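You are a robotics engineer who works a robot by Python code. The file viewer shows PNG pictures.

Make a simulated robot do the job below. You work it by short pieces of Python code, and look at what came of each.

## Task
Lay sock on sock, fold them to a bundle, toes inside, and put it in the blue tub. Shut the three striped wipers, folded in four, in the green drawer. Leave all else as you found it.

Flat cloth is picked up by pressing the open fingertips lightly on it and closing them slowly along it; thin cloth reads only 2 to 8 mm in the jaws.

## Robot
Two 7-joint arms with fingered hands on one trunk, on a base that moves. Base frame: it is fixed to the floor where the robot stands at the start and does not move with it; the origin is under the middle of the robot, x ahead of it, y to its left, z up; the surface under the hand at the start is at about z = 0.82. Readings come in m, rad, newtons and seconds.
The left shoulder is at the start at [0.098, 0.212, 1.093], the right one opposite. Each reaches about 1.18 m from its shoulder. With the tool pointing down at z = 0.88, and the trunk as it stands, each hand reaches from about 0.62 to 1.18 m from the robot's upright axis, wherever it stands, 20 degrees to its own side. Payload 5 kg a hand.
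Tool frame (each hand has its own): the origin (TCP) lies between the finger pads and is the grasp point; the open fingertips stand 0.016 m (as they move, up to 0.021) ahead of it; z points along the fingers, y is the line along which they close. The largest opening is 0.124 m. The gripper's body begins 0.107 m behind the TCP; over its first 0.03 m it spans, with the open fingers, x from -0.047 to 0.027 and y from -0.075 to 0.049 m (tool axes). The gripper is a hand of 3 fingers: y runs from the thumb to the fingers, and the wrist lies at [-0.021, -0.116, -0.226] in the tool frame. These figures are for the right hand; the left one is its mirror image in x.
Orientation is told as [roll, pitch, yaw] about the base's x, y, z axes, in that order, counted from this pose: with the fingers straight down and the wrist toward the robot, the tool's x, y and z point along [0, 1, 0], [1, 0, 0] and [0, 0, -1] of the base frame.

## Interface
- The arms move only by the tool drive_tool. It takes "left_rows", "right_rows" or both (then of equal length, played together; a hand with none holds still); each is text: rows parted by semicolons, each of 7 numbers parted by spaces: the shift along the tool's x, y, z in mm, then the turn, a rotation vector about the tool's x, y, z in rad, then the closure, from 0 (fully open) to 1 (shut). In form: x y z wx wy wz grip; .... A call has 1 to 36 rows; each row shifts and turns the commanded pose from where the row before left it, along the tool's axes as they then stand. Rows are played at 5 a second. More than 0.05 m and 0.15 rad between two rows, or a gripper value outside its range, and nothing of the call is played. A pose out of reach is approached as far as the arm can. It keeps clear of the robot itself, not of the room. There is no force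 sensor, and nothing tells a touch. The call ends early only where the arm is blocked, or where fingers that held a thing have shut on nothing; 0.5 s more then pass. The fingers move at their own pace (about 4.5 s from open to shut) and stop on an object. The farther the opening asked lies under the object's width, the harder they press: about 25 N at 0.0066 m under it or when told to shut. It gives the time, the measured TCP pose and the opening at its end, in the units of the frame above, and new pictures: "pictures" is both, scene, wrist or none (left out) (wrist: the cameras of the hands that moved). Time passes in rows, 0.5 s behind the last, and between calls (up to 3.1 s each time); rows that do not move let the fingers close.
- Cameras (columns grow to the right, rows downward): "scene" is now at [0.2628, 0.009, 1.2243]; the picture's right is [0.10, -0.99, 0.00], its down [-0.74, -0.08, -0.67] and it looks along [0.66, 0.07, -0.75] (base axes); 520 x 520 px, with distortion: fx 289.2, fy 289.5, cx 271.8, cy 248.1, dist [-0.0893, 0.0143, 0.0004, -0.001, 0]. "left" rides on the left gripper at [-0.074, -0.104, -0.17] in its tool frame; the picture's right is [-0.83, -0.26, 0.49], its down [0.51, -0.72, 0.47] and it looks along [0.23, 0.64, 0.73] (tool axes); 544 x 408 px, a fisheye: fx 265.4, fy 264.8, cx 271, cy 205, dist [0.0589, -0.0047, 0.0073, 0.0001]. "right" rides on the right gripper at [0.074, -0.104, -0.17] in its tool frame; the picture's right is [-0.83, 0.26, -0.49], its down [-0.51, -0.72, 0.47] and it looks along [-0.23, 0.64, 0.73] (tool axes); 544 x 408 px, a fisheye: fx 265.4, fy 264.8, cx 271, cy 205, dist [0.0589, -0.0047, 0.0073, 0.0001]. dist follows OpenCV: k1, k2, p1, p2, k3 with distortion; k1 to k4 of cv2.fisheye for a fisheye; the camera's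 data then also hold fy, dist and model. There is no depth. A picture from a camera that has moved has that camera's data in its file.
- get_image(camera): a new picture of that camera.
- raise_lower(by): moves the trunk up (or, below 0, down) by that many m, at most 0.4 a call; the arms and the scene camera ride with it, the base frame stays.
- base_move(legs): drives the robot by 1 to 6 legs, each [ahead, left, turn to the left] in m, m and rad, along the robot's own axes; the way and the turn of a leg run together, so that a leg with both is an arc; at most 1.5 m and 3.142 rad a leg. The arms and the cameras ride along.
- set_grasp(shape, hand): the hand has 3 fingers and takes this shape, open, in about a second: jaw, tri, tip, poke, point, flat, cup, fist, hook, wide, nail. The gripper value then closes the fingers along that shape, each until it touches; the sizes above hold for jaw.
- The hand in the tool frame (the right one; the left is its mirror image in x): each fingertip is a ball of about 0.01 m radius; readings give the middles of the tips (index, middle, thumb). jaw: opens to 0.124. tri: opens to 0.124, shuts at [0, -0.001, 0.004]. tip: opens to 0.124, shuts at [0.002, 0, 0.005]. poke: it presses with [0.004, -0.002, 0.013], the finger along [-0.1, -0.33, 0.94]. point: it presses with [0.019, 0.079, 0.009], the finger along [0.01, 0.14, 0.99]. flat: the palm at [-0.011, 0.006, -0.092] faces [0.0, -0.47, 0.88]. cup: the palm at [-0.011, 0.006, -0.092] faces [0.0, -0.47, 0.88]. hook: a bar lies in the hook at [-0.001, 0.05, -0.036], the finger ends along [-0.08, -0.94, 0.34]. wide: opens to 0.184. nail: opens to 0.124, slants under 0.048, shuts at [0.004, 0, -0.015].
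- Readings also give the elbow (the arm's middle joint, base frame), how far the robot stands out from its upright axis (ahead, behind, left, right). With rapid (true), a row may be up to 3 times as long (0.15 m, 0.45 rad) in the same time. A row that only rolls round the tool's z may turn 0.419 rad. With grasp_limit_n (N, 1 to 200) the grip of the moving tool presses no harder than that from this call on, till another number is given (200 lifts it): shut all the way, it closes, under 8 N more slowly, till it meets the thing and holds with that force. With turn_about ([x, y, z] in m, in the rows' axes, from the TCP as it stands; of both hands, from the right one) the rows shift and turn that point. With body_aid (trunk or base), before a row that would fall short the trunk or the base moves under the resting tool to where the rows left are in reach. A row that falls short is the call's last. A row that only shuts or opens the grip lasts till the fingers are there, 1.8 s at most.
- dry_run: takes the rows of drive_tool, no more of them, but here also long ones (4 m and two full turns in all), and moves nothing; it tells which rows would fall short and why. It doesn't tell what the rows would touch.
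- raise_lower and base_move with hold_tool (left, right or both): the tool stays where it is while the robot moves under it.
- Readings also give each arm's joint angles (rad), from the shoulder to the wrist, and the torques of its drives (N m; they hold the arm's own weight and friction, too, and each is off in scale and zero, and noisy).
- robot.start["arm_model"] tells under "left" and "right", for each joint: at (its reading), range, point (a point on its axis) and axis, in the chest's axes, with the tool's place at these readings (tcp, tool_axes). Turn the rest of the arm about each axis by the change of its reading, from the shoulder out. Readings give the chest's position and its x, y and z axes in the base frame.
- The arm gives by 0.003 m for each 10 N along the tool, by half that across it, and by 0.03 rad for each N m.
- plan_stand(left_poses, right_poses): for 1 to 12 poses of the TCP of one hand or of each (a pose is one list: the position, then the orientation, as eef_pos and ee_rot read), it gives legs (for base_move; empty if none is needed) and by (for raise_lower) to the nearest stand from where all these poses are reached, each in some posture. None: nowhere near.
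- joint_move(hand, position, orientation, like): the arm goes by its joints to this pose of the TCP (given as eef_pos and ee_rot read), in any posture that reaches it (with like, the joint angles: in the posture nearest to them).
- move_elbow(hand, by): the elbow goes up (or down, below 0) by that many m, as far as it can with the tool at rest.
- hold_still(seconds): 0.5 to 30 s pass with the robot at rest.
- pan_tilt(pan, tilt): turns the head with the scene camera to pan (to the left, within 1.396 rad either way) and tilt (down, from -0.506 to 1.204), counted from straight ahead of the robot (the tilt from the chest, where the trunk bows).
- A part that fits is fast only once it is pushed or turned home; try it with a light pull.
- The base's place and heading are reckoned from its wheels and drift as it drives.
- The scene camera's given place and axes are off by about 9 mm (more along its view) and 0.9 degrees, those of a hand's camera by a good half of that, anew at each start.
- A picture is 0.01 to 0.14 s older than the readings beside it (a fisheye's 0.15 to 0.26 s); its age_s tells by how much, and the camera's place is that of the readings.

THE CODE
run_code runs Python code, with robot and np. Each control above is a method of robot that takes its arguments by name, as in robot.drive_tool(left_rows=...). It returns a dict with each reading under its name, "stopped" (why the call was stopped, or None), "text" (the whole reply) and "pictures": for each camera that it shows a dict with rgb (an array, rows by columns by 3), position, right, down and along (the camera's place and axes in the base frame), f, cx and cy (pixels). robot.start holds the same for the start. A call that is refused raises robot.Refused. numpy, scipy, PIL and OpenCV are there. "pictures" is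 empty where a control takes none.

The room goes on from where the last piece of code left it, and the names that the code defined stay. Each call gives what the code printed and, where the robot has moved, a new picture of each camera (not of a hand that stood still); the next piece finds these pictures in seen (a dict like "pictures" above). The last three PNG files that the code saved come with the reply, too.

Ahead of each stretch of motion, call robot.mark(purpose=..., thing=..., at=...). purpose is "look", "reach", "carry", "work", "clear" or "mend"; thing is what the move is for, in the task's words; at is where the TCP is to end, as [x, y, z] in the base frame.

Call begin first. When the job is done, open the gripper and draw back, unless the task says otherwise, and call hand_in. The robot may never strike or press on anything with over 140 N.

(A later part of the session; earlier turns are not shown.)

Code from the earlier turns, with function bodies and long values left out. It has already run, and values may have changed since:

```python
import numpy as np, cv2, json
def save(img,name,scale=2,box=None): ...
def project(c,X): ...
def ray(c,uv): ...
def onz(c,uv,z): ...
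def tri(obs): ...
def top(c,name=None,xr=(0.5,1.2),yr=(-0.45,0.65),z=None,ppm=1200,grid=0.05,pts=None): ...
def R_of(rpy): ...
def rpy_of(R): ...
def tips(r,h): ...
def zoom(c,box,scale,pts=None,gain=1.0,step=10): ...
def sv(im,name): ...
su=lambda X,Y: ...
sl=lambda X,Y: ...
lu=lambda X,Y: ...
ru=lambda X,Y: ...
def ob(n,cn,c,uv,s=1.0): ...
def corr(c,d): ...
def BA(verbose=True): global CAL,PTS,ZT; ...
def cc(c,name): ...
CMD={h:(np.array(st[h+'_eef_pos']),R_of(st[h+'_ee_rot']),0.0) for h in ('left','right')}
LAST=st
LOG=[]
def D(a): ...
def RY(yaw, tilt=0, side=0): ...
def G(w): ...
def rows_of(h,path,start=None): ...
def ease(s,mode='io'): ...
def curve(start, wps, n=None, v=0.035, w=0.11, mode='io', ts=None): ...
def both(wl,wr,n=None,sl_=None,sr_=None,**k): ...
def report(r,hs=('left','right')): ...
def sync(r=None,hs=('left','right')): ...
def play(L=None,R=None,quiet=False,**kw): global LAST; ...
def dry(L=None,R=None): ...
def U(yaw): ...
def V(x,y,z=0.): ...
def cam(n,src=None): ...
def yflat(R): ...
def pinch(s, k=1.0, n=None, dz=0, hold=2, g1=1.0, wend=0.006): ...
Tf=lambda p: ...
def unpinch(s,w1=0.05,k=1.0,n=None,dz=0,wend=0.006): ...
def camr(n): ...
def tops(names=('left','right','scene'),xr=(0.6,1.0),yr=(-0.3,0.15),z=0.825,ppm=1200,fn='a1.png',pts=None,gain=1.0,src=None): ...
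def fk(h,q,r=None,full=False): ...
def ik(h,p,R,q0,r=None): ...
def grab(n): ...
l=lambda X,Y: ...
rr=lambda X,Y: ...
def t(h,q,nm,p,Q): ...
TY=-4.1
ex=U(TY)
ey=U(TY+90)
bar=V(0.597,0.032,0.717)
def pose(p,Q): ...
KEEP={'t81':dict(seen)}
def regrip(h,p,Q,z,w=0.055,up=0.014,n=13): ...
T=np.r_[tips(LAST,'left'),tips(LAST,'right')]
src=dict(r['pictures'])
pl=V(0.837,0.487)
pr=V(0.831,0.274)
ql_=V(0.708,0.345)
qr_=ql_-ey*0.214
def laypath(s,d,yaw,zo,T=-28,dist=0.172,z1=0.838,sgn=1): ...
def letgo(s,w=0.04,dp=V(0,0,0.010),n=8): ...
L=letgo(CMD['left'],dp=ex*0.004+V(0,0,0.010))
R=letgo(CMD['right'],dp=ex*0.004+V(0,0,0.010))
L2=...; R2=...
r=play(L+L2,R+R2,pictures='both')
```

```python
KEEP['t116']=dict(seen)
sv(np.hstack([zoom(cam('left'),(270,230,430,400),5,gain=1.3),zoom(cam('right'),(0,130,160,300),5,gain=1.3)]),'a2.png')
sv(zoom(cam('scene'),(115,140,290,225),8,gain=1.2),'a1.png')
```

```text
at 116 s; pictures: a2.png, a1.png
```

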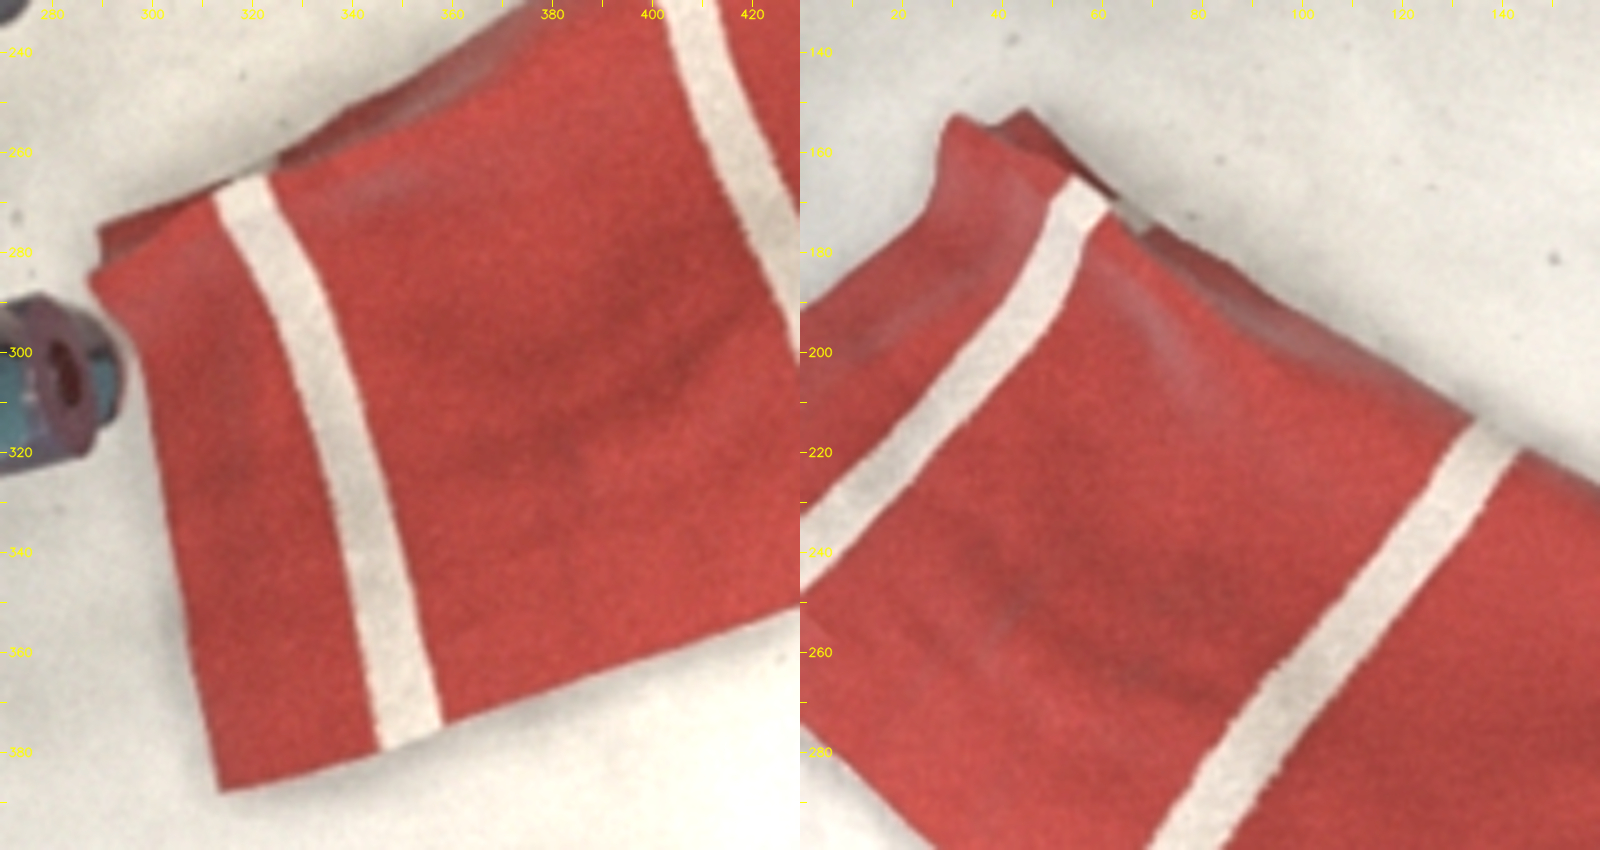

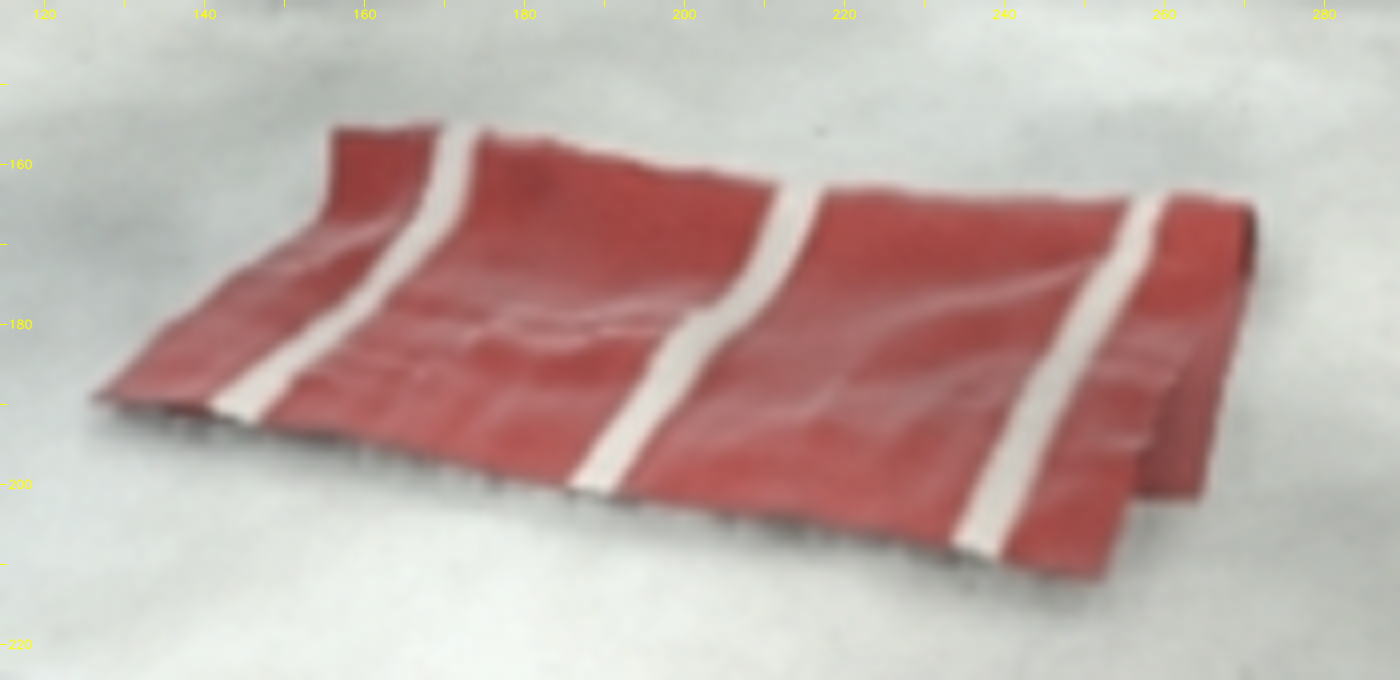

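```python
cr,cl,cs=cam('right'),cam('left'),cam('scene')
sv(zoom(cr,(130,245,270,405),6,gain=1.2),'a1.png')
s=lambda X,Y:(115+X/8-.5,140+Y/8-.5)
print('Cb',tri([(cr,(203.5,369.5)),(cs,s(1203,499))]),onz(cr,[(203.5,369.5)],0.822))
print('Ct',tri([(cr,(175,396)),(cs,s(1105,579))]),onz(cr,[(175,396)],0.822))
print('cross',onz(cr,[(190,366.5)],0.825))
print('loop top right',tri([(cr,(242,277)),(cs,s(1252,205)),(cl,(494,158))]))
print('loop top left',tri([(cr,(30,152)),(cs,s(332,128)),(cl,(287,285))]))
print('Ct left',tri([(cs,s(92,398)),(cl,(313.5,388))]))
```

```text
Cb (array([0.7569, 0.0809, 0.8174]), [0.0003, 0.0003]) [[0.7577 0.0819 0.822 ]]
Ct (array([0.7182, 0.1017, 0.8207]), [0.0, 0.0]) [[0.7186 0.102  0.822 ]]
cross [[0.7566 0.0983 0.825 ]]
loop top right (array([0.8719, 0.0805, 0.8351]), [0.0016, 0.0009, 0.0023])
loop top left (array([0.8846, 0.368 , 0.8405]), [0.0024, 0.0012, 0.0025])
Ct left (array([0.7654, 0.3984, 0.8225]), [0.0008, 0.0008])
at 116 s; pictures: a1.png
```

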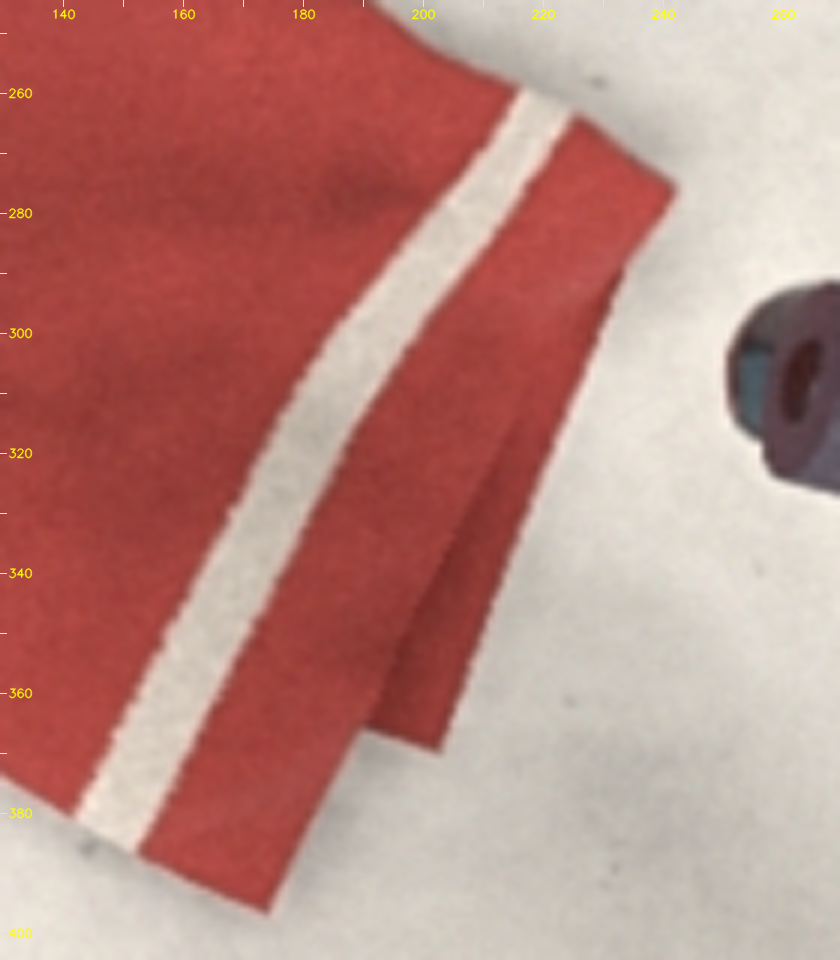

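```python
def bythumb(th,yaw,tilt,w,z): return (V(th[0],th[1],z)+U(yaw)*(w/2+0.011),RY(yaw,tilt),G(w))
th=V(0.766,0.0865)
a=bythumb(th,17,2.3,0.052,0.862);b=bythumb(th,17,2.3,0.052,0.836)
robot.mark(purpose='mend',thing='red striped wiper: even the edges',at=[float(x) for x in b[0]])
R=curve(CMD['right'],[(a[0]+V(0.01,0,0.025),a[1],a[2]),a,b],n=7)
r=play(R=R,pictures='both')
tops(('right',),xr=(0.68,0.92),yr=(0.03,0.25),ppm=3000,z=0.823,src=r['pictures'],pts=tips(r,'right'))
```

```text
r t=118.2 [0.7996 0.0973 0.8402] err mm [-1.8 -0.   4.2] rot 0.005 w 0.0525 tipz [0.8358 0.8363 0.8352] tq [34.84, -0.68, 13.23, 4.41]
at 118 s; pictures: scene, right, a1.png
```

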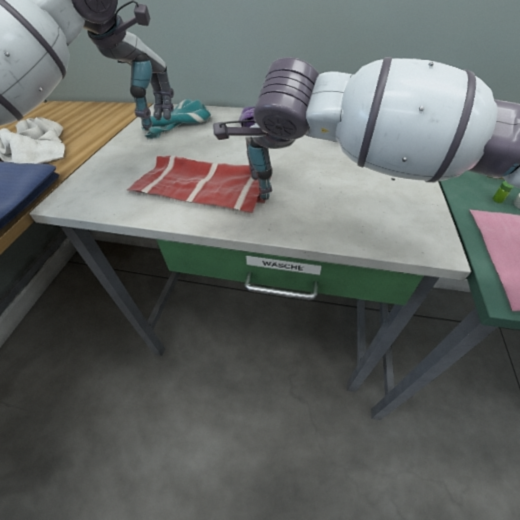

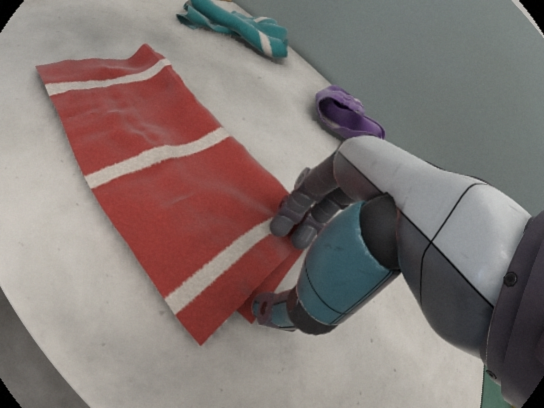

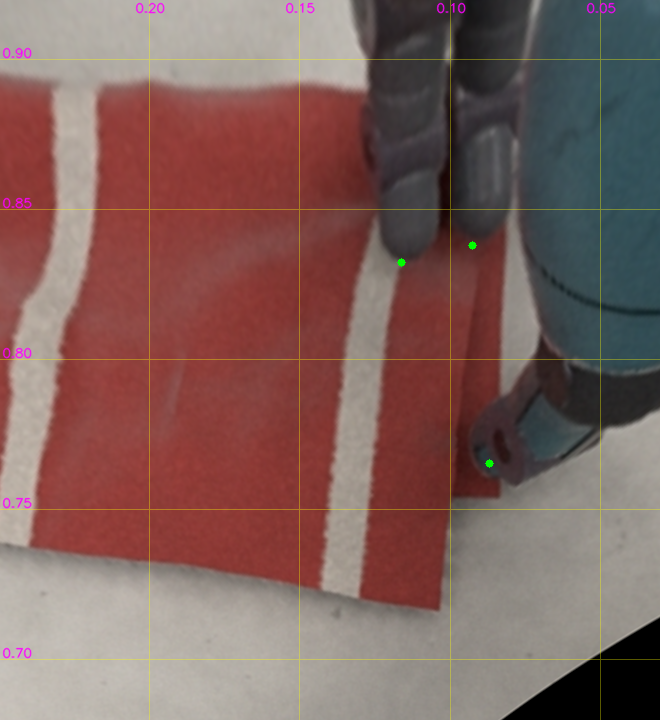

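```python
R=[bythumb(th,17-5*i/10,2.3-0.5*i/10,0.052+0.035*i/10,0.8365) for i in range(1,11)]
r=play(R=R,pictures='both')
tops(('right','scene'),xr=(0.68,0.95),yr=(0.03,0.42),ppm=2000,z=0.823,src=r['pictures'],pts=tips(r,'right'))
```

```text
r t=120.6 [0.8191 0.098  0.8396] err mm [-0.2  0.2  3.1] rot 0.007 w 0.0916 tipz [0.8362 0.8359 0.8342] tq [35.11, -0.28, 12.82, 4.75]
at 121 s; pictures: scene, right, a1.png
```

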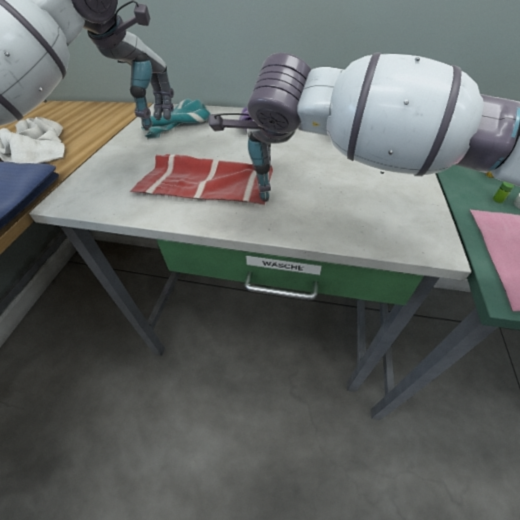

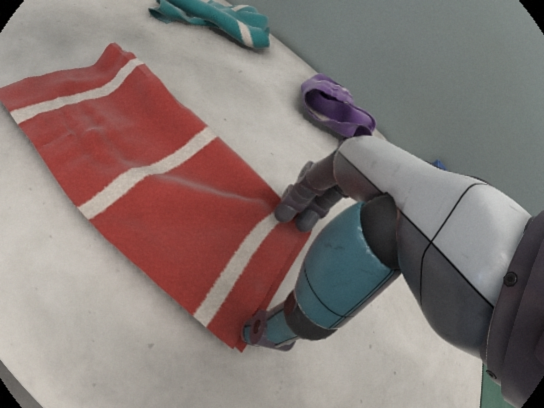

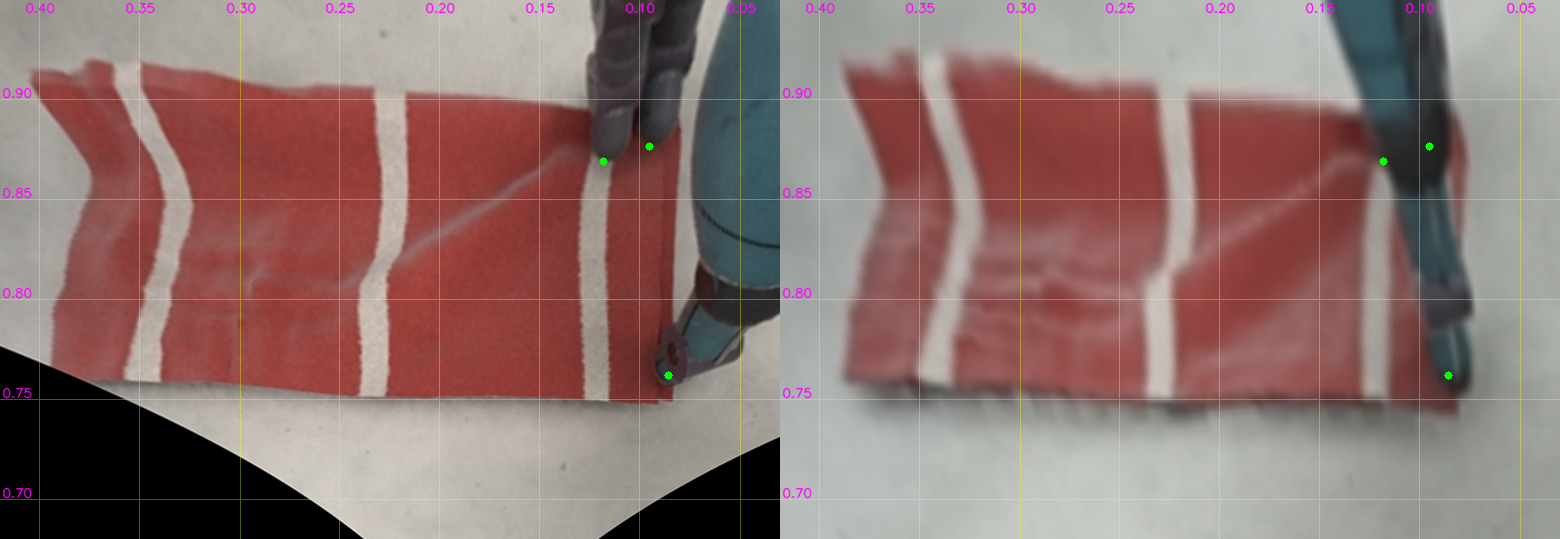

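```python
robot.mark(purpose='clear',thing='red striped wiper',at=[0.76,-0.14,0.90])
p=CMD['right'][0]
R=curve(CMD['right'],[(p+V(0,0,0.03),None,None),(V(0.76,-0.14,0.90),RY(15,12),G(0.05))],n=9)
L=curve(CMD['left'],[(V(0.74,0.27,0.90),RY(-12,12),G(0.05))],n=9)
r=play(L,R)
robot.mark(purpose='reach',thing='green drawer',at=[0.607,0.032,0.711])
r=robot.raise_lower(by=0.10);LAST=r;LOG.append(r);print(r['text']);sync(r)
def pullpath(h,yaw,tilt,dist=0.25):
    Q=RY(yaw,tilt);g=bar+Q[:,2]*0.012
    path=curve(CMD[h],[(V(0.56,0.032+(0.06 if h=='left' else -0.06),0.87),RY(yaw,tilt*0.65),None),(g-Q[:,2]*0.06,Q,None),(g,Q,None)],n=14)
    path+=curve(path[-1],[(g-ex*dist,Q,None)],n=12,mode='lin')
    path+=curve(path[-1],[(g-ex*dist-Q[:,2]*0.04,Q,None)],n=2,mode='lin')
    return path
for h,yaw,tilt in (('left',-12,55),('left',-20,62),('right',8,55),('right',15,60)):
    print(h,yaw,tilt);r=robot.dry_run(**{h+'_rows':rows_of(h,pullpath(h,yaw,tilt))});print(r['text'].split('\n')[0])
```

```text
l t=123.5 [0.7388 0.271  0.9002] err mm [-1.2  1.   0.2] rot 0.005 w 0.0502 tipz [0.9014 0.9034 0.8889] tq [31.82, 17.2, 16.6, 1.86]
r t=123.5 [ 0.7606 -0.14    0.8987] err mm [ 0.6  0.  -1.3] rot 0.002 w 0.0502 tipz [0.9009 0.901  0.8872] tq [31.24, 0.44, 17.56, 3.63]
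time: 125.3
left_eef_pos: [0.7393, 0.2701, 0.9995]
left_ee_rot: [-0.002, -0.208, -0.206]
left_gripper_width: 0.0502
left_shape: jaw
left_fingertips: [[-0.0084, 0.0341, 0.006], [0.0162, 0.0348, 0.0041], [-0.0002, -0.036, 0.004]]
left_joint angles: [1.307, 0.983, -0.534, 2.112, 0.867, -1.33, 0.585]
left_joint torques: [33.26, 24.18, 14.76, 3.6, -0.71, 1.25, 0.11]
left_elbow: [0.299, 0.6001, 1.003]
right_eef_pos: [0.7611, -0.1409, 0.998]
right_ee_rot: [-0.003, -0.209, 0.262]
right_gripper_width: 0.0502
right_shape: jaw
right_fingertips: [[0.0089, 0.0348, 0.0052], [-0.0144, 0.0341, 0.005], [0.0006, -0.0361, 0.004]]
right_joint angles: [1.761, 0.911, -1.117, 2.079, -2.318, 1.244, -2.272]
right_joint torques: [32.04, 4.56, 17.21, 6.34, -0.96, -0.38, 0.12]
right_elbow: [0.3869, -0.5701, 1.089]
trunk travel left (down, up): [-0.378, 0.185]
robot x, y, heading: [-0.0026, 0.0002, 0.001]
stands out: [0.84, 0.28, 0.7, 0.66]
chest position: [0.0654, -0.0001, 1.1939]
chest axes: [[0.8565, 0.0, -0.5162], [0.0, 1.0, 0.0], [0.5162, 0.0, 0.8565]]
head pan, tilt: [0.103, 0.841]
left -12 55
left hand would fall short: row 5, 6, 7, 8, 9, 10, 11, 17, 18, 19, 20, 21, 22, 23, 24, 25, 26, 27, 28 (row 5: joint 4 at its end (1 is at the shoulder); short by 0.018 m and 0.017 rad; another posture of the arm reaches the last pose; with body_aid the robot looks for a place from which the rows are in reach)
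left -20 62
left hand would fall short: row 5, 6, 7, 8, 23, 24, 25, 26, 27, 28 (row 5: joint 4 at its end (1 is at the shoulder); short by 0.015 m and 0.017 rad; another posture of the arm reaches the last pose; with body_aid the robot looks for a place from which the rows are in reach)
right 8 55
right hand would fall short: row 5, 6, 7, 8, 9, 10, 11, 12, 13, 14, 15, 16, 17, 18, 19, 20, 21, 22, 23, 24, 25, 26, 27, 28 (row 5: joint 4, 5 at its end (1 is at the shoulder); short by 0.008 m and 0.017 rad; another posture of the arm reaches the last pose; with body_aid the robot looks for a place from which the rows are in reach)
right 15 60
right hand would fall short: row 5, 6, 7, 8, 9, 10, 11, 12, 13, 14, 15, 16, 17, 18, 19, 20, 21, 22, 23, 24, 25, 26, 27, 28 (row 5: joint 4, 5 at its end (1 is at the shoulder); short by 0.015 m and 0.035 rad; another posture of the arm reaches the last pose; with body_aid the robot looks for a place from which the rows are in reach)
at 125 s; pictures: scene, right, left
```

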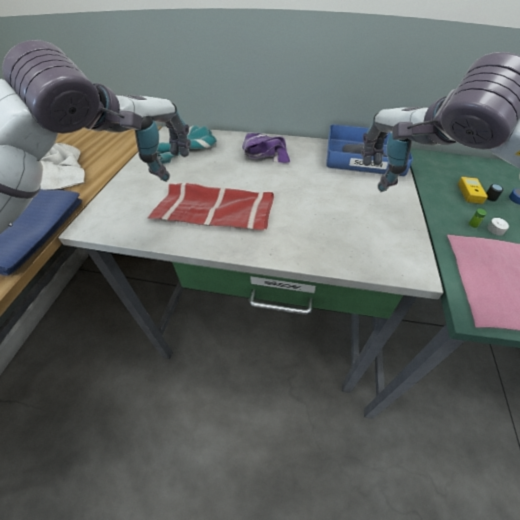

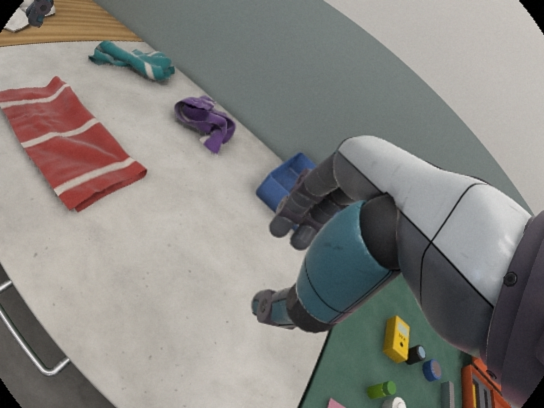

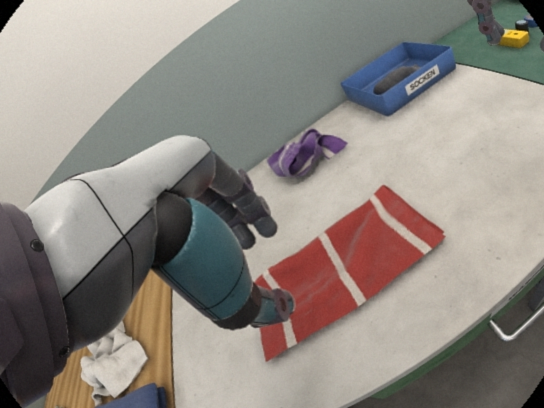

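```python
def ikpath(h,path,step=1,show=True):
    q=LAST[h+'_joint angles'];Qs=[];E=[]
    for p,Q,g in path[::step]:
        q,e,er=ik(h,p,Q,q);Qs.append(q);E.append(e)
    Qs=np.array(Qs)
    if show: print('  min',Qs.min(0).round(2),'max',Qs.max(0).round(2),'err',round(max(E),3))
    return Qs
def pullpath(h,yaw,tilt,dist=0.25,via=None):
    Q=RY(yaw,tilt);g=bar+Q[:,2]*0.012
    path=curve(CMD[h],[(V(0.60,0.06,0.87),RY(yaw,15),None),(V(0.56,0.035,0.775),RY(yaw,45),None),(g-Q[:,2]*0.05,Q,None),(g,Q,None)],n=18)
    path+=curve(path[-1],[(g-ex*dist,Q,None)],n=10,mode='lin')
    path+=curve(path[-1],[(g-ex*dist-Q[:,2]*0.04,Q,None)],n=2,mode='lin')
    return path
for h,yaw,tilt in (('left',-4,65),('left',-4,75),('left',-4,88),('left',-15,75),('left',10,70)):
    pth=pullpath(h,yaw,tilt)
    print(h,yaw,tilt);r=robot.dry_run(**{h+'_rows':rows_of(h,pth)});print(r['text'].split('\n')[0])
    print('  q4',ikpath(h,pth,3)[:,3].round(2))
```

```text
left -4 65
every row is in reach
  min [ 0.57  0.68 -1.55  2.   -1.75 -1.65  0.64] max [ 1.3   0.96 -0.55  2.45  0.82 -1.29  1.81] err 0.0
  q4 [2.16 2.31 2.41 2.45 2.29 2.06 2.   2.08 2.13 2.16]
left -4 75
every row is in reach
  min [ 0.62  0.65 -1.59  1.89 -1.9  -1.66  0.64] max [ 1.3   0.96 -0.55  2.43  0.81 -1.29  1.94] err 0.0
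  q4 [2.16 2.32 2.42 2.43 2.2  1.95 1.89 1.97 2.03 2.05]
left -4 88
left hand would fall short: row 29, 30 (row 29: the arm would meet the robot's body; short by 0.004 m and 0.0 rad; the last pose is in reach with the trunk moved by -0.2 m; with body_aid the robot looks for a place from which the rows are in reach)
  min [ 0.68  0.6  -1.63  1.73 -2.06 -1.72  0.65] max [ 1.29  0.96 -0.56  2.43  0.81 -1.35  2.06] err 0.0
  q4 [2.17 2.34 2.43 2.38 2.07 1.77 1.73 1.82 1.88 1.91]
left -15 75
every row is in reach
  min [ 0.49  0.71 -1.41  1.9  -2.   -1.51  0.63] max [ 1.29  0.96 -0.55  2.44  0.83 -0.95  2.11] err 0.0
  q4 [2.16 2.31 2.42 2.44 2.21 1.96 1.9  1.98 2.04 2.07]
left 10 70
every row is in reach
  min [ 0.77  0.55 -1.78  1.9  -1.72 -1.93  0.66] max [ 1.3   0.96 -0.55  2.4   0.8  -1.37  1.75] err 0.0
  q4 [2.16 2.33 2.4  2.4  2.19 1.95 1.9  1.98 2.04 2.06]
at 125 s; pictures: scene
```

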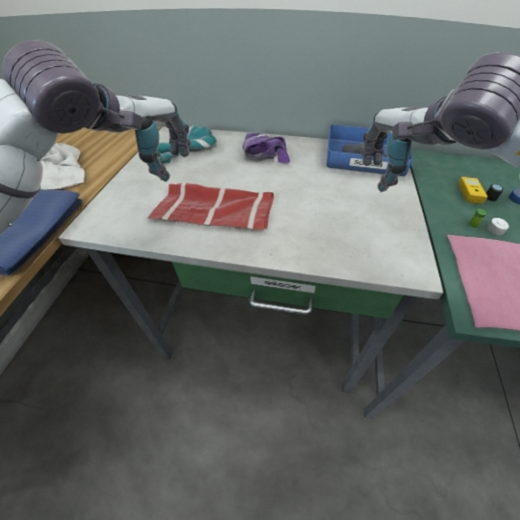

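```python
Qh=RY(TY,72);gh=bar+Qh[:,2]*0.010
L=curve(CMD['left'],[(V(0.60,0.065,0.88),RY(TY,15),G(0.045)),(V(0.552,0.037,0.78),RY(TY,46),G(0.04)),(gh-Qh[:,2]*0.05,Qh,G(0.036))],n=17)
dry(L)
r=play(L,pictures='both')
cl,cs=camr('left'),camr('scene')
B=np.array([bar+ey*a for a in (-0.06,-0.03,0,0.03,0.06)])
sv(np.hstack([zoom(cl,(170,130,400,360),3,pts=B),zoom(cs,(215,250,330,365),6,pts=B)]),'a1.png')
```

```text
every row is in reach
left fingertips at the last pose, as now bent (base frame): [[0.573, 0.026, 0.76], [0.575, 0.051, 0.761], [0.552, 0.037, 0.694]]
l t=129.7 [0.5591 0.0366 0.7285] err mm [ 0.   1.9 -0.9] rot 0.007 w 0.0365 tipz [0.7531 0.7535 0.6993] tq [17.07, 11.95, 7.24, 10.78]
at 130 s; pictures: scene, left, a1.png
```

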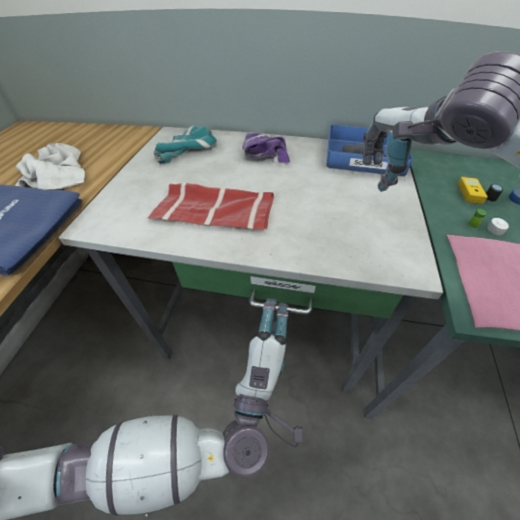

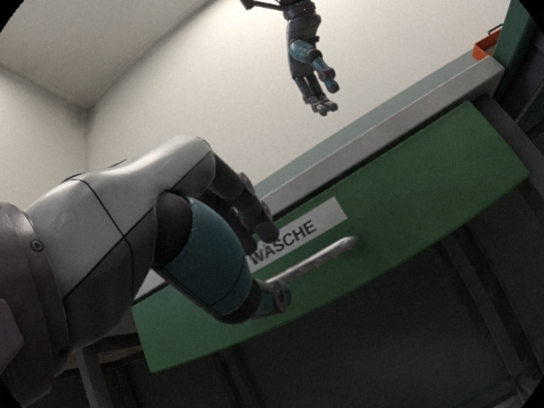

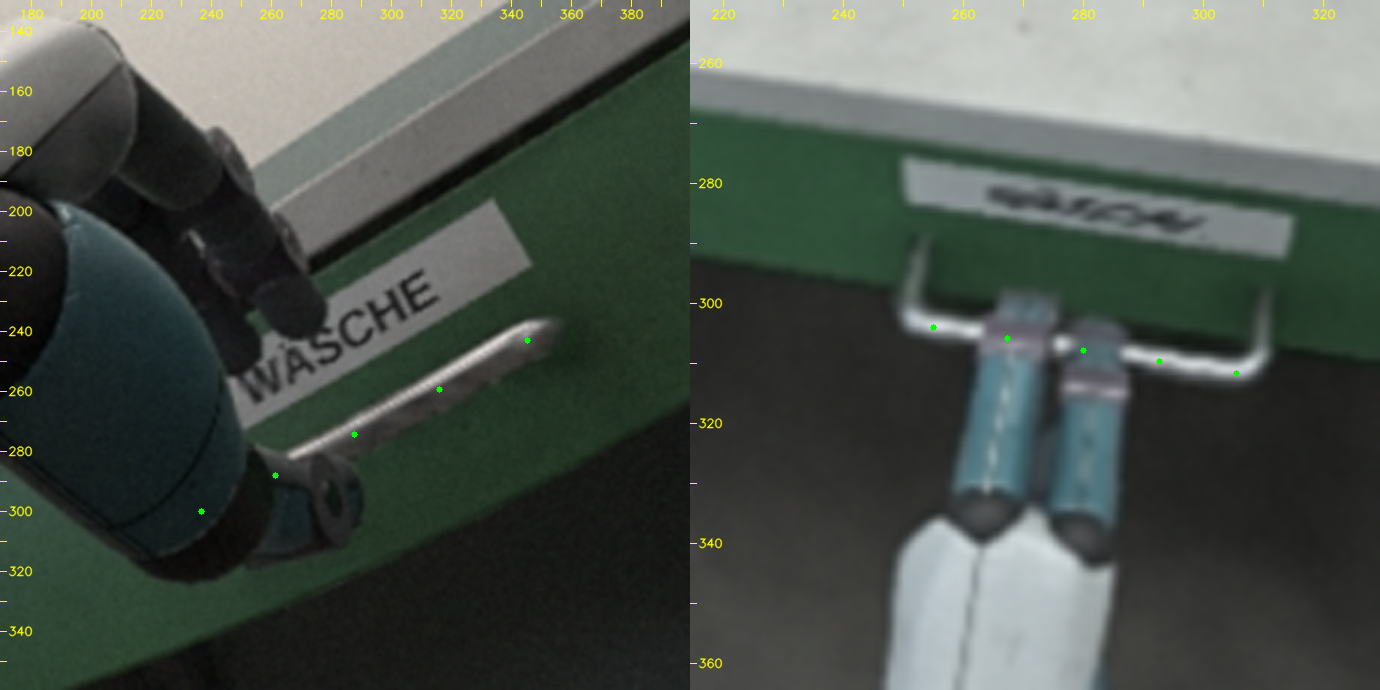

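```python
L=curve(CMD['left'],[(gh,Qh,None)],n=4)
L+=pinch(L[-1],0,n=7,hold=1)
r=play(L);print(r['left_fingertips'])
robot.mark(purpose='work',thing='green drawer: pull open',at=[float(x) for x in gh-ex*0.26])
L=curve(CMD['left'],[(gh-ex*0.045,None,None)],n=5)
r=play(L)
```

```text
l t=139.4 [0.6098 0.0329 0.7115] err mm [ 3.3  1.6 -2.4] rot 0.009 w 0.0128 tipz [0.7165 0.7165 0.7052] tq [22.76, 8.44, 10.18, 14.67]
[[-0.01, 0.0056, 0.0008], [0.0148, 0.0054, 0.0009], [0.0, -0.0071, -0.0016]]
l t=141.0 [0.5671 0.0362 0.7106] err mm [ 5.5  1.7 -3.3] rot 0.006 w 0.0075 tipz [0.7162 0.7154 0.7036] tq [17.98, 10.07, 8.23, 15.52]
at 141 s; pictures: scene, left
```

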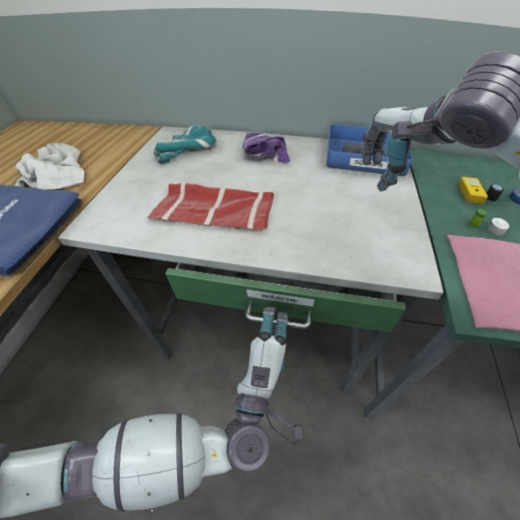

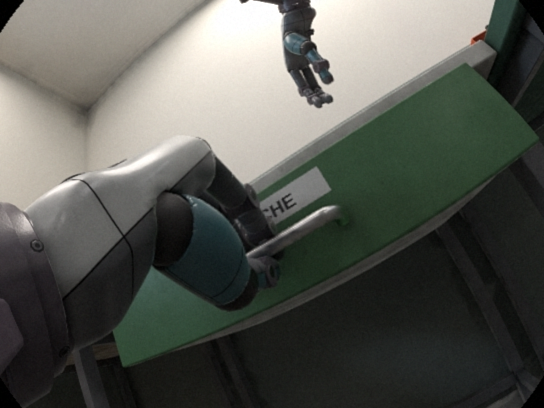

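```python
L=curve(CMD['left'],[(gh-ex*0.21,None,None)],n=9)
r=play(L)
e=np.array(r['left_eef_pos'])-CMD['left'][0]
if e@ex<0.009:
    L=curve(CMD['left'],[(gh-ex*0.262,None,None)],n=5)
    r=play(L)
```

```text
l t=143.3 [0.4033 0.0496 0.7119] err mm [ 6.3  3.3 -2. ] rot 0.003 w 0.0035 tipz [0.7181 0.718  0.7048] tq [3.97, 11.28, 0.3, 15.08]
l t=144.7 [0.3516 0.0539 0.7121] err mm [ 6.4  3.8 -1.8] rot 0.004 w 0.0035 tipz [0.7185 0.7181 0.705 ] tq [-0.99, 12.46, -2.16, 14.26]
at 145 s; pictures: scene, left
```

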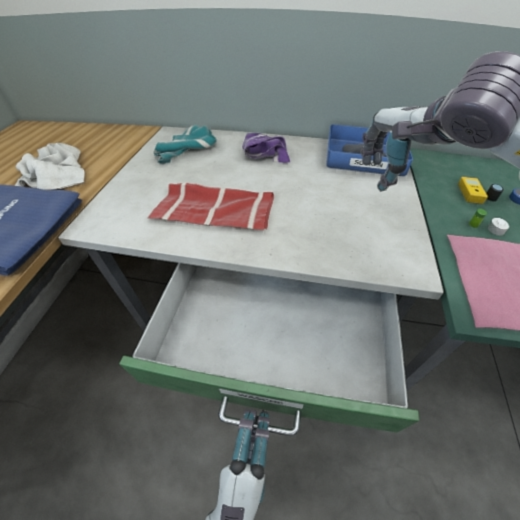

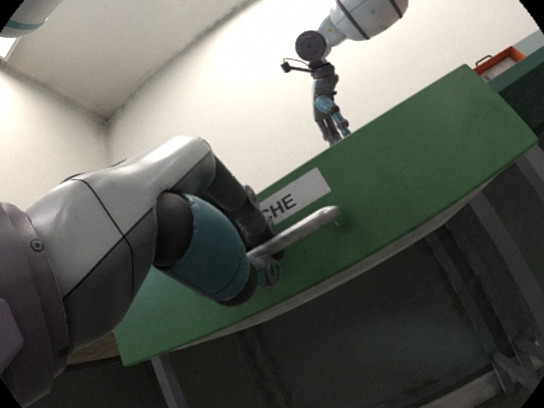

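```python
KEEP['drawer']=dict(seen)
cs=cam('scene')
sv(zoom(cs,(110,250,430,440),4),'a1.png')
tops(('scene',),xr=(0.68,0.95),yr=(0.03,0.45),ppm=2000,z=0.825,fn='a2.png')
p=CMD['left'][0]+ex*0.005
L=[(p,Qh,1-0.04*i) for i in range(1,9)]+[(p,Qh,0.68)]
L2=curve(L[-1],[(p-Qh[:,2]*0.035,Qh,None),(V(0.325,0.06,0.80),RY(-8,72),G(0.05)),(V(0.40,0.08,0.865),RY(-30,58),None),(V(0.60,0.14,0.895),RY(-62,25),None),(V(0.78,0.22,0.895),RY(-90,4),G(0.058)),(V(0.822,0.236,0.875),RY(-94,1.2),None)],v=0.04,w=0.105)
print(len(L2));dry(L+L2);print(ikpath('left',L2,2)[:,3].round(2))
```

```text
22
left hand would fall short: row 16, 17, 18, 19, 20, 21, 22, 23, 24, 25, 26, 27 (row 16: joint 4 at its end (1 is at the shoulder); short by 0.022 m and 0.087 rad; another posture of the arm reaches the last pose; with body_aid the robot looks for a place from which the rows are in reach)
left fingertips at the last pose, as now bent (base frame): [[0.813, 0.229, 0.872], [0.836, 0.229, 0.873], [0.824, 0.244, 0.874]]
  min [-0.35  0.41 -1.51  1.35 -2.86 -1.53  1.73] max [ 1.5   0.96 -0.13  2.51 -1.52  1.64  3.  ] err 0.029
[2.1  2.24 2.42 2.51 2.51 2.51 2.36 2.1  1.83 1.57 1.35]
at 145 s; pictures: scene, a1.png, a2.png
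```

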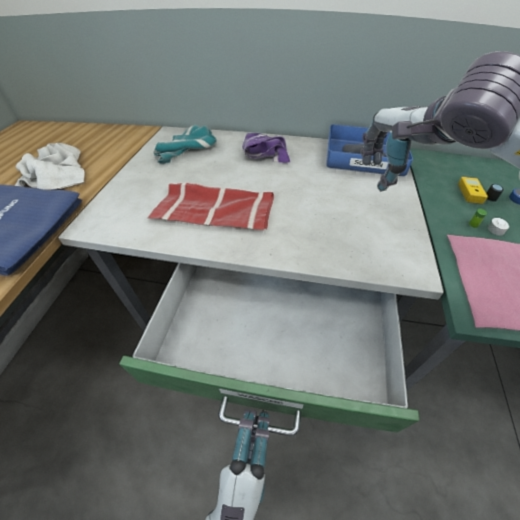

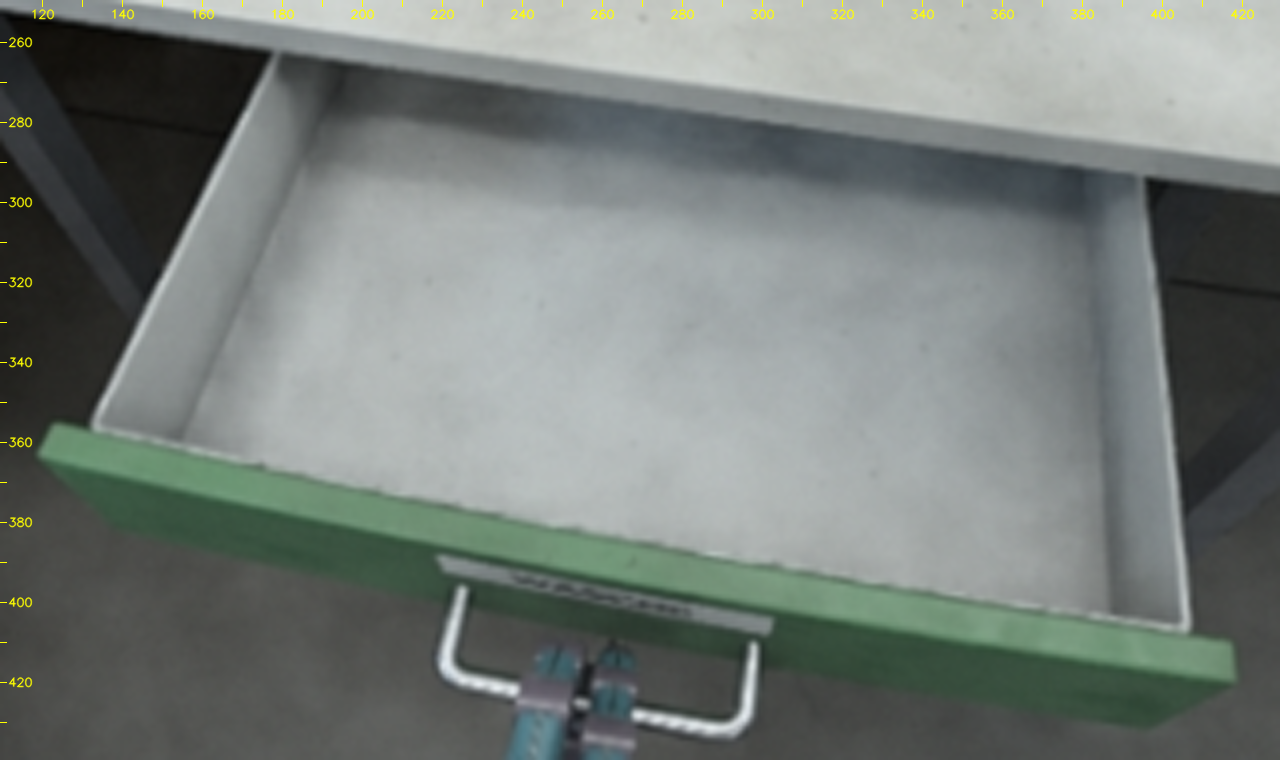

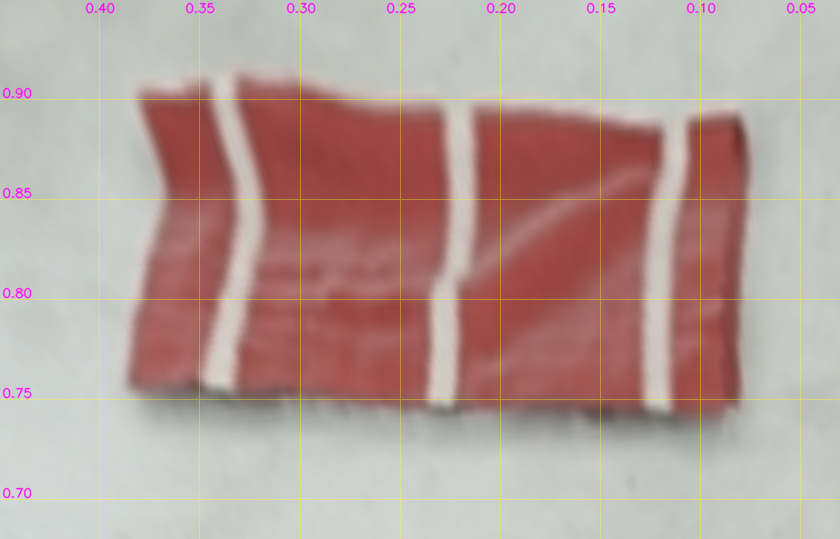

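```python
O=V(0.634,0.030) # drawer front when shut, on the handle's line
def tabl(P): P=np.atleast_2d(P)-O;return np.c_[P@ex,P@ey,P[:,2]]
DOPEN=0.252
def boxes(d=None):
    d=DOPEN if d is None else d
    return {'front':([-d,-0.262,0.683],[-d+0.02,0.262,0.787]),'handle':([-d-0.043,-0.075,0.711],[-d,0.075,0.723]),'table':([-0.008,-0.34,0.788],[0.6,0.565,0.819]),
            'sideL':([-d,0.238,0.69],[0,0.248,0.775]),'sideR':([-d,-0.248,0.69],[0,-0.238,0.775])}
def handpts(h,p,Q,g):
    w=(1-g)*0.124/2;sx=1 if h=='right' else -1
    S=[(0.009,w+0.01,0.005,0.01),(-0.016,w+0.01,0.005,0.01),(0,-w-0.01,0.003,0.011),(-0.004,w*0.8+0.028,-0.025,0.02),(-0.004,w*0.5+0.045,-0.055,0.02),(-0.004,0.035,-0.10,0.025),
       (0,-w*0.7-0.028,-0.025,0.014),(0,-w*0.4-0.045,-0.06,0.02),(-0.01,-0.03,-0.125,0.04),(-0.015,-0.07,-0.175,0.045),(-0.021,-0.116,-0.226,0.06),(0.074,-0.104,-0.17,0.022)]
    S=np.array(S);S[:,0]*=sx
    return p+S[:,:3]@Q.T,S[:,3]
def clear(h,path,skip=(),d=None):
    out={}
    for i,(p,Q,g) in enumerate(path):
        P_,r_=handpts(h,p,Q,g);P_=tabl(P_)
        for n,(lo,hi) in boxes(d).items():
            if n in skip: continue
            dd=np.linalg.norm(np.maximum(np.maximum(np.array(lo)-P_,P_-np.array(hi)),0),axis=1)-r_
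            if n not in out or dd.min()<out[n][0]: out[n]=(round(float(dd.min()),3),i,int(dd.argmin()))
    return out
print(LAST['left_joint angles'])
fin=[(V(0.70,0.10,0.89),RY(-30,8),G(0.058)),(V(0.79,0.20,0.89),RY(-75,3),None),(V(0.822,0.236,0.875),RY(-94,1.2),None)]
for mid in ([(V(0.325,0.04,0.80),RY(0,76),G(0.05)),(V(0.40,0.01,0.85),RY(4,76),None),(V(0.53,0.0,0.875),RY(4,62),None),(V(0.63,0.02,0.89),RY(0,35),None)],
            [(V(0.325,0.03,0.80),RY(0,76),G(0.05)),(V(0.40,-0.02,0.85),RY(4,72),None),(V(0.53,-0.03,0.875),RY(4,55),None),(V(0.63,0.0,0.89),RY(-5,30),None)]):
    L2=curve(L[-1],[(p-Qh[:,2]*0.035,Qh,None)]+mid+fin,v=0.042,w=0.11)
    print(len(L2));r=robot.dry_run(left_rows=rows_of('left',[L[-1]]+L2));print(r['text'].split('\n')[0]);Qs=ikpath('left',L2,2);print(Qs[:,3].round(2),Qs[-1]);print(clear('left',L2[2:]))
```

```text
[0.501, 0.75, -1.473, 2.084, -1.908, -1.511, 1.843]
29
every row is in reach
  min [ 0.45  0.49 -1.5   1.26 -1.99 -1.66 -1.18] max [ 1.53  0.75 -0.61  2.4   1.57 -1.27  1.82] err 0.0
[2.11 2.19 2.28 2.32 2.36 2.4  2.39 2.34 2.21 2.05 1.87 1.69 1.52 1.37 1.26] [ 1.5323  0.6043 -0.6641  1.2581  1.5684 -1.6593 -1.1795]
{'front': (0.011, 3, 2), 'handle': (0.017, 0, 2), 'table': (0.04, 11, 2), 'sideL': (0.144, 18, 2), 'sideR': (0.114, 6, 11)}
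29
every row is in reach
  min [ 0.45  0.4  -1.5   1.26 -1.99 -1.69 -1.18] max [ 1.51  0.75 -0.54  2.4   1.52 -1.32  1.82] err 0.0
[2.11 2.18 2.27 2.31 2.37 2.4  2.39 2.32 2.19 2.02 1.85 1.67 1.51 1.37 1.26] [ 1.5088  0.5776 -0.6028  1.2581  1.522  -1.695  -1.1804]
{'front': (0.013, 3, 2), 'handle': (0.016, 0, 2), 'table': (0.041, 26, 2), 'sideL': (0.143, 18, 2), 'sideR': (0.11, 6, 11)}
at 145 s; pictures: scene
```

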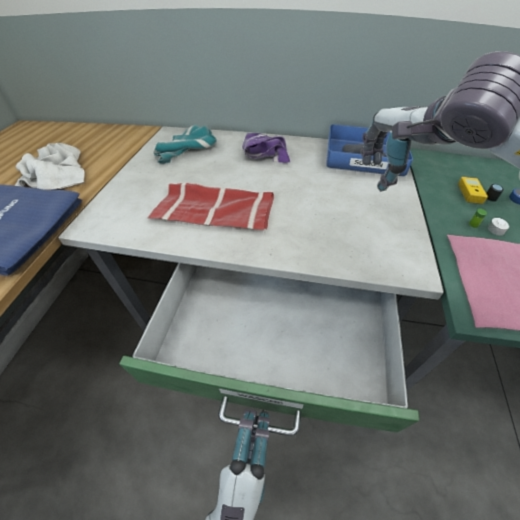

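```python
mid=[(V(0.318,0.04,0.81),RY(0,76),G(0.05)),(V(0.40,0.012,0.858),RY(4,76),None),(V(0.53,0.0,0.878),RY(4,62),None),(V(0.63,0.02,0.89),RY(0,35),None)]
fin=[(V(0.70,0.10,0.892),RY(-30,8),G(0.058)),(V(0.79,0.20,0.89),RY(-75,3),None),(V(0.822,0.235,0.875),RY(-92.5,1.2),None)]
robot.mark(purpose='clear',thing='green drawer',at=[0.318,0.04,0.81])
L=[(p,Qh,1-0.04*i) for i in range(1,9)]+[(p,Qh,0.68)]*2
L2=curve(L[-1],[(p-Qh[:,2]*0.037,Qh,None)]+mid+fin,v=0.04,w=0.105)
print(clear('left',L2[2:]))
r=play(L+L2[:5])
robot.mark(purpose='reach',thing='red striped wiper',at=[0.822,0.235,0.828])
r=play(L2[5:],pictures='both');print(r['left_joint angles'])
tops(('left','scene'),xr=(0.68,0.95),yr=(0.03,0.45),ppm=1800,z=0.825,src=r['pictures'],pts=tips(r,'left'))
```

```text
{'front': (0.023, 4, 2), 'handle': (0.019, 0, 2), 'table': (0.041, 12, 2), 'sideL': (0.145, 20, 2), 'sideR': (0.116, 7, 11)}
l t=150.0 [0.322  0.0392 0.8188] err mm [ 0.3  2.5 -0.3] rot 0.007 w 0.049 tipz [0.8517 0.8517 0.784 ] tq [0.83, 11.6, 0.11, 11.69]
l t=155.6 [0.8227 0.2354 0.8756] err mm [0.7 0.4 0.6] rot 0.007 w 0.0568 tipz [0.8713 0.8728 0.8719] tq [47.41, 13.52, 13.94, 7.67]
[1.546, 0.623, -0.703, 1.26, 1.599, -1.625, -1.162]
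at 156 s; pictures: scene, left, a1.png
```

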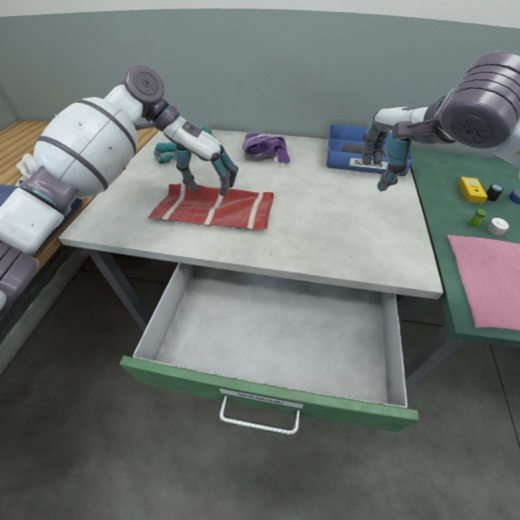

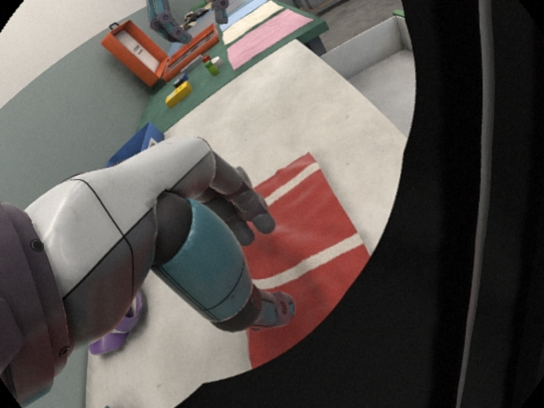

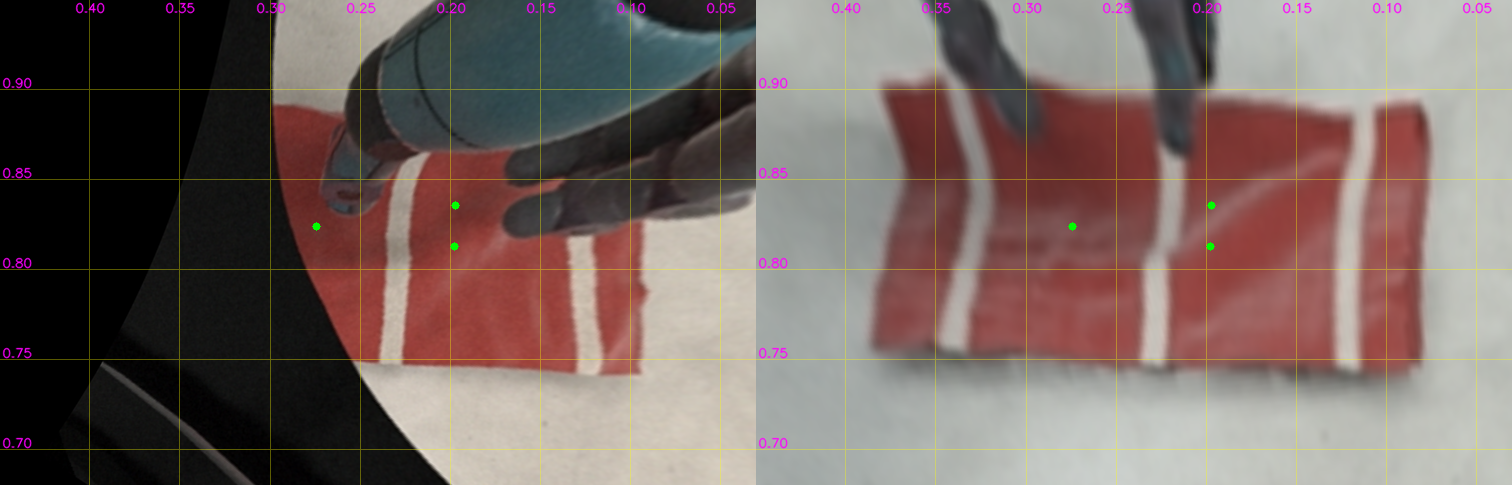

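```python
pp=V(0.820,0.2345);Qp=RY(-92.5,0.7)
L=curve(CMD['left'],[(pp+V(0,0,0.845),Qp,None),(pp+V(0,0,0.826),Qp,None)],n=5)
r=play(L);e=r['left_eef_pos'][2]-CMD['left'][0][2]
dz=float(np.clip(e-0.0062,-0.004,0.003))
s0_=(CMD['left'][0]+V(0,0,dz),Qp,CMD['left'][2])
L=[s0_]+pinch(s0_,0,n=5,g1=G(0.038),hold=0)
r=play(L,pictures='both');print(r['left_fingertips'])
tops(('left','scene'),xr=(0.68,0.95),yr=(0.03,0.45),ppm=1800,z=0.825,src=r['pictures'],pts=tips(r,'left'))
sv(zoom(camr('scene'),(140,150,290,240),7),'a2.png')
```

```text
l t=156.9 [0.8198 0.2351 0.8308] err mm [-0.2  0.6  4.8] rot 0.009 w 0.0574 tipz [0.8257 0.8274 0.8278] tq [41.52, 11.74, 9.95, 5.41]
l t=159.8 [0.8207 0.2345 0.8286] err mm [0.7 0.  4. ] rot 0.009 w 0.0264 tipz [0.8258 0.8257 0.8269] tq [41.57, 14.43, 10.52, 5.92]
[[-0.0082, 0.0169, 0.003], [0.0158, 0.0238, 0.0034], [-0.0011, -0.0118, 0.0015]]
at 160 s; pictures: scene, left, a1.png, a2.png
```

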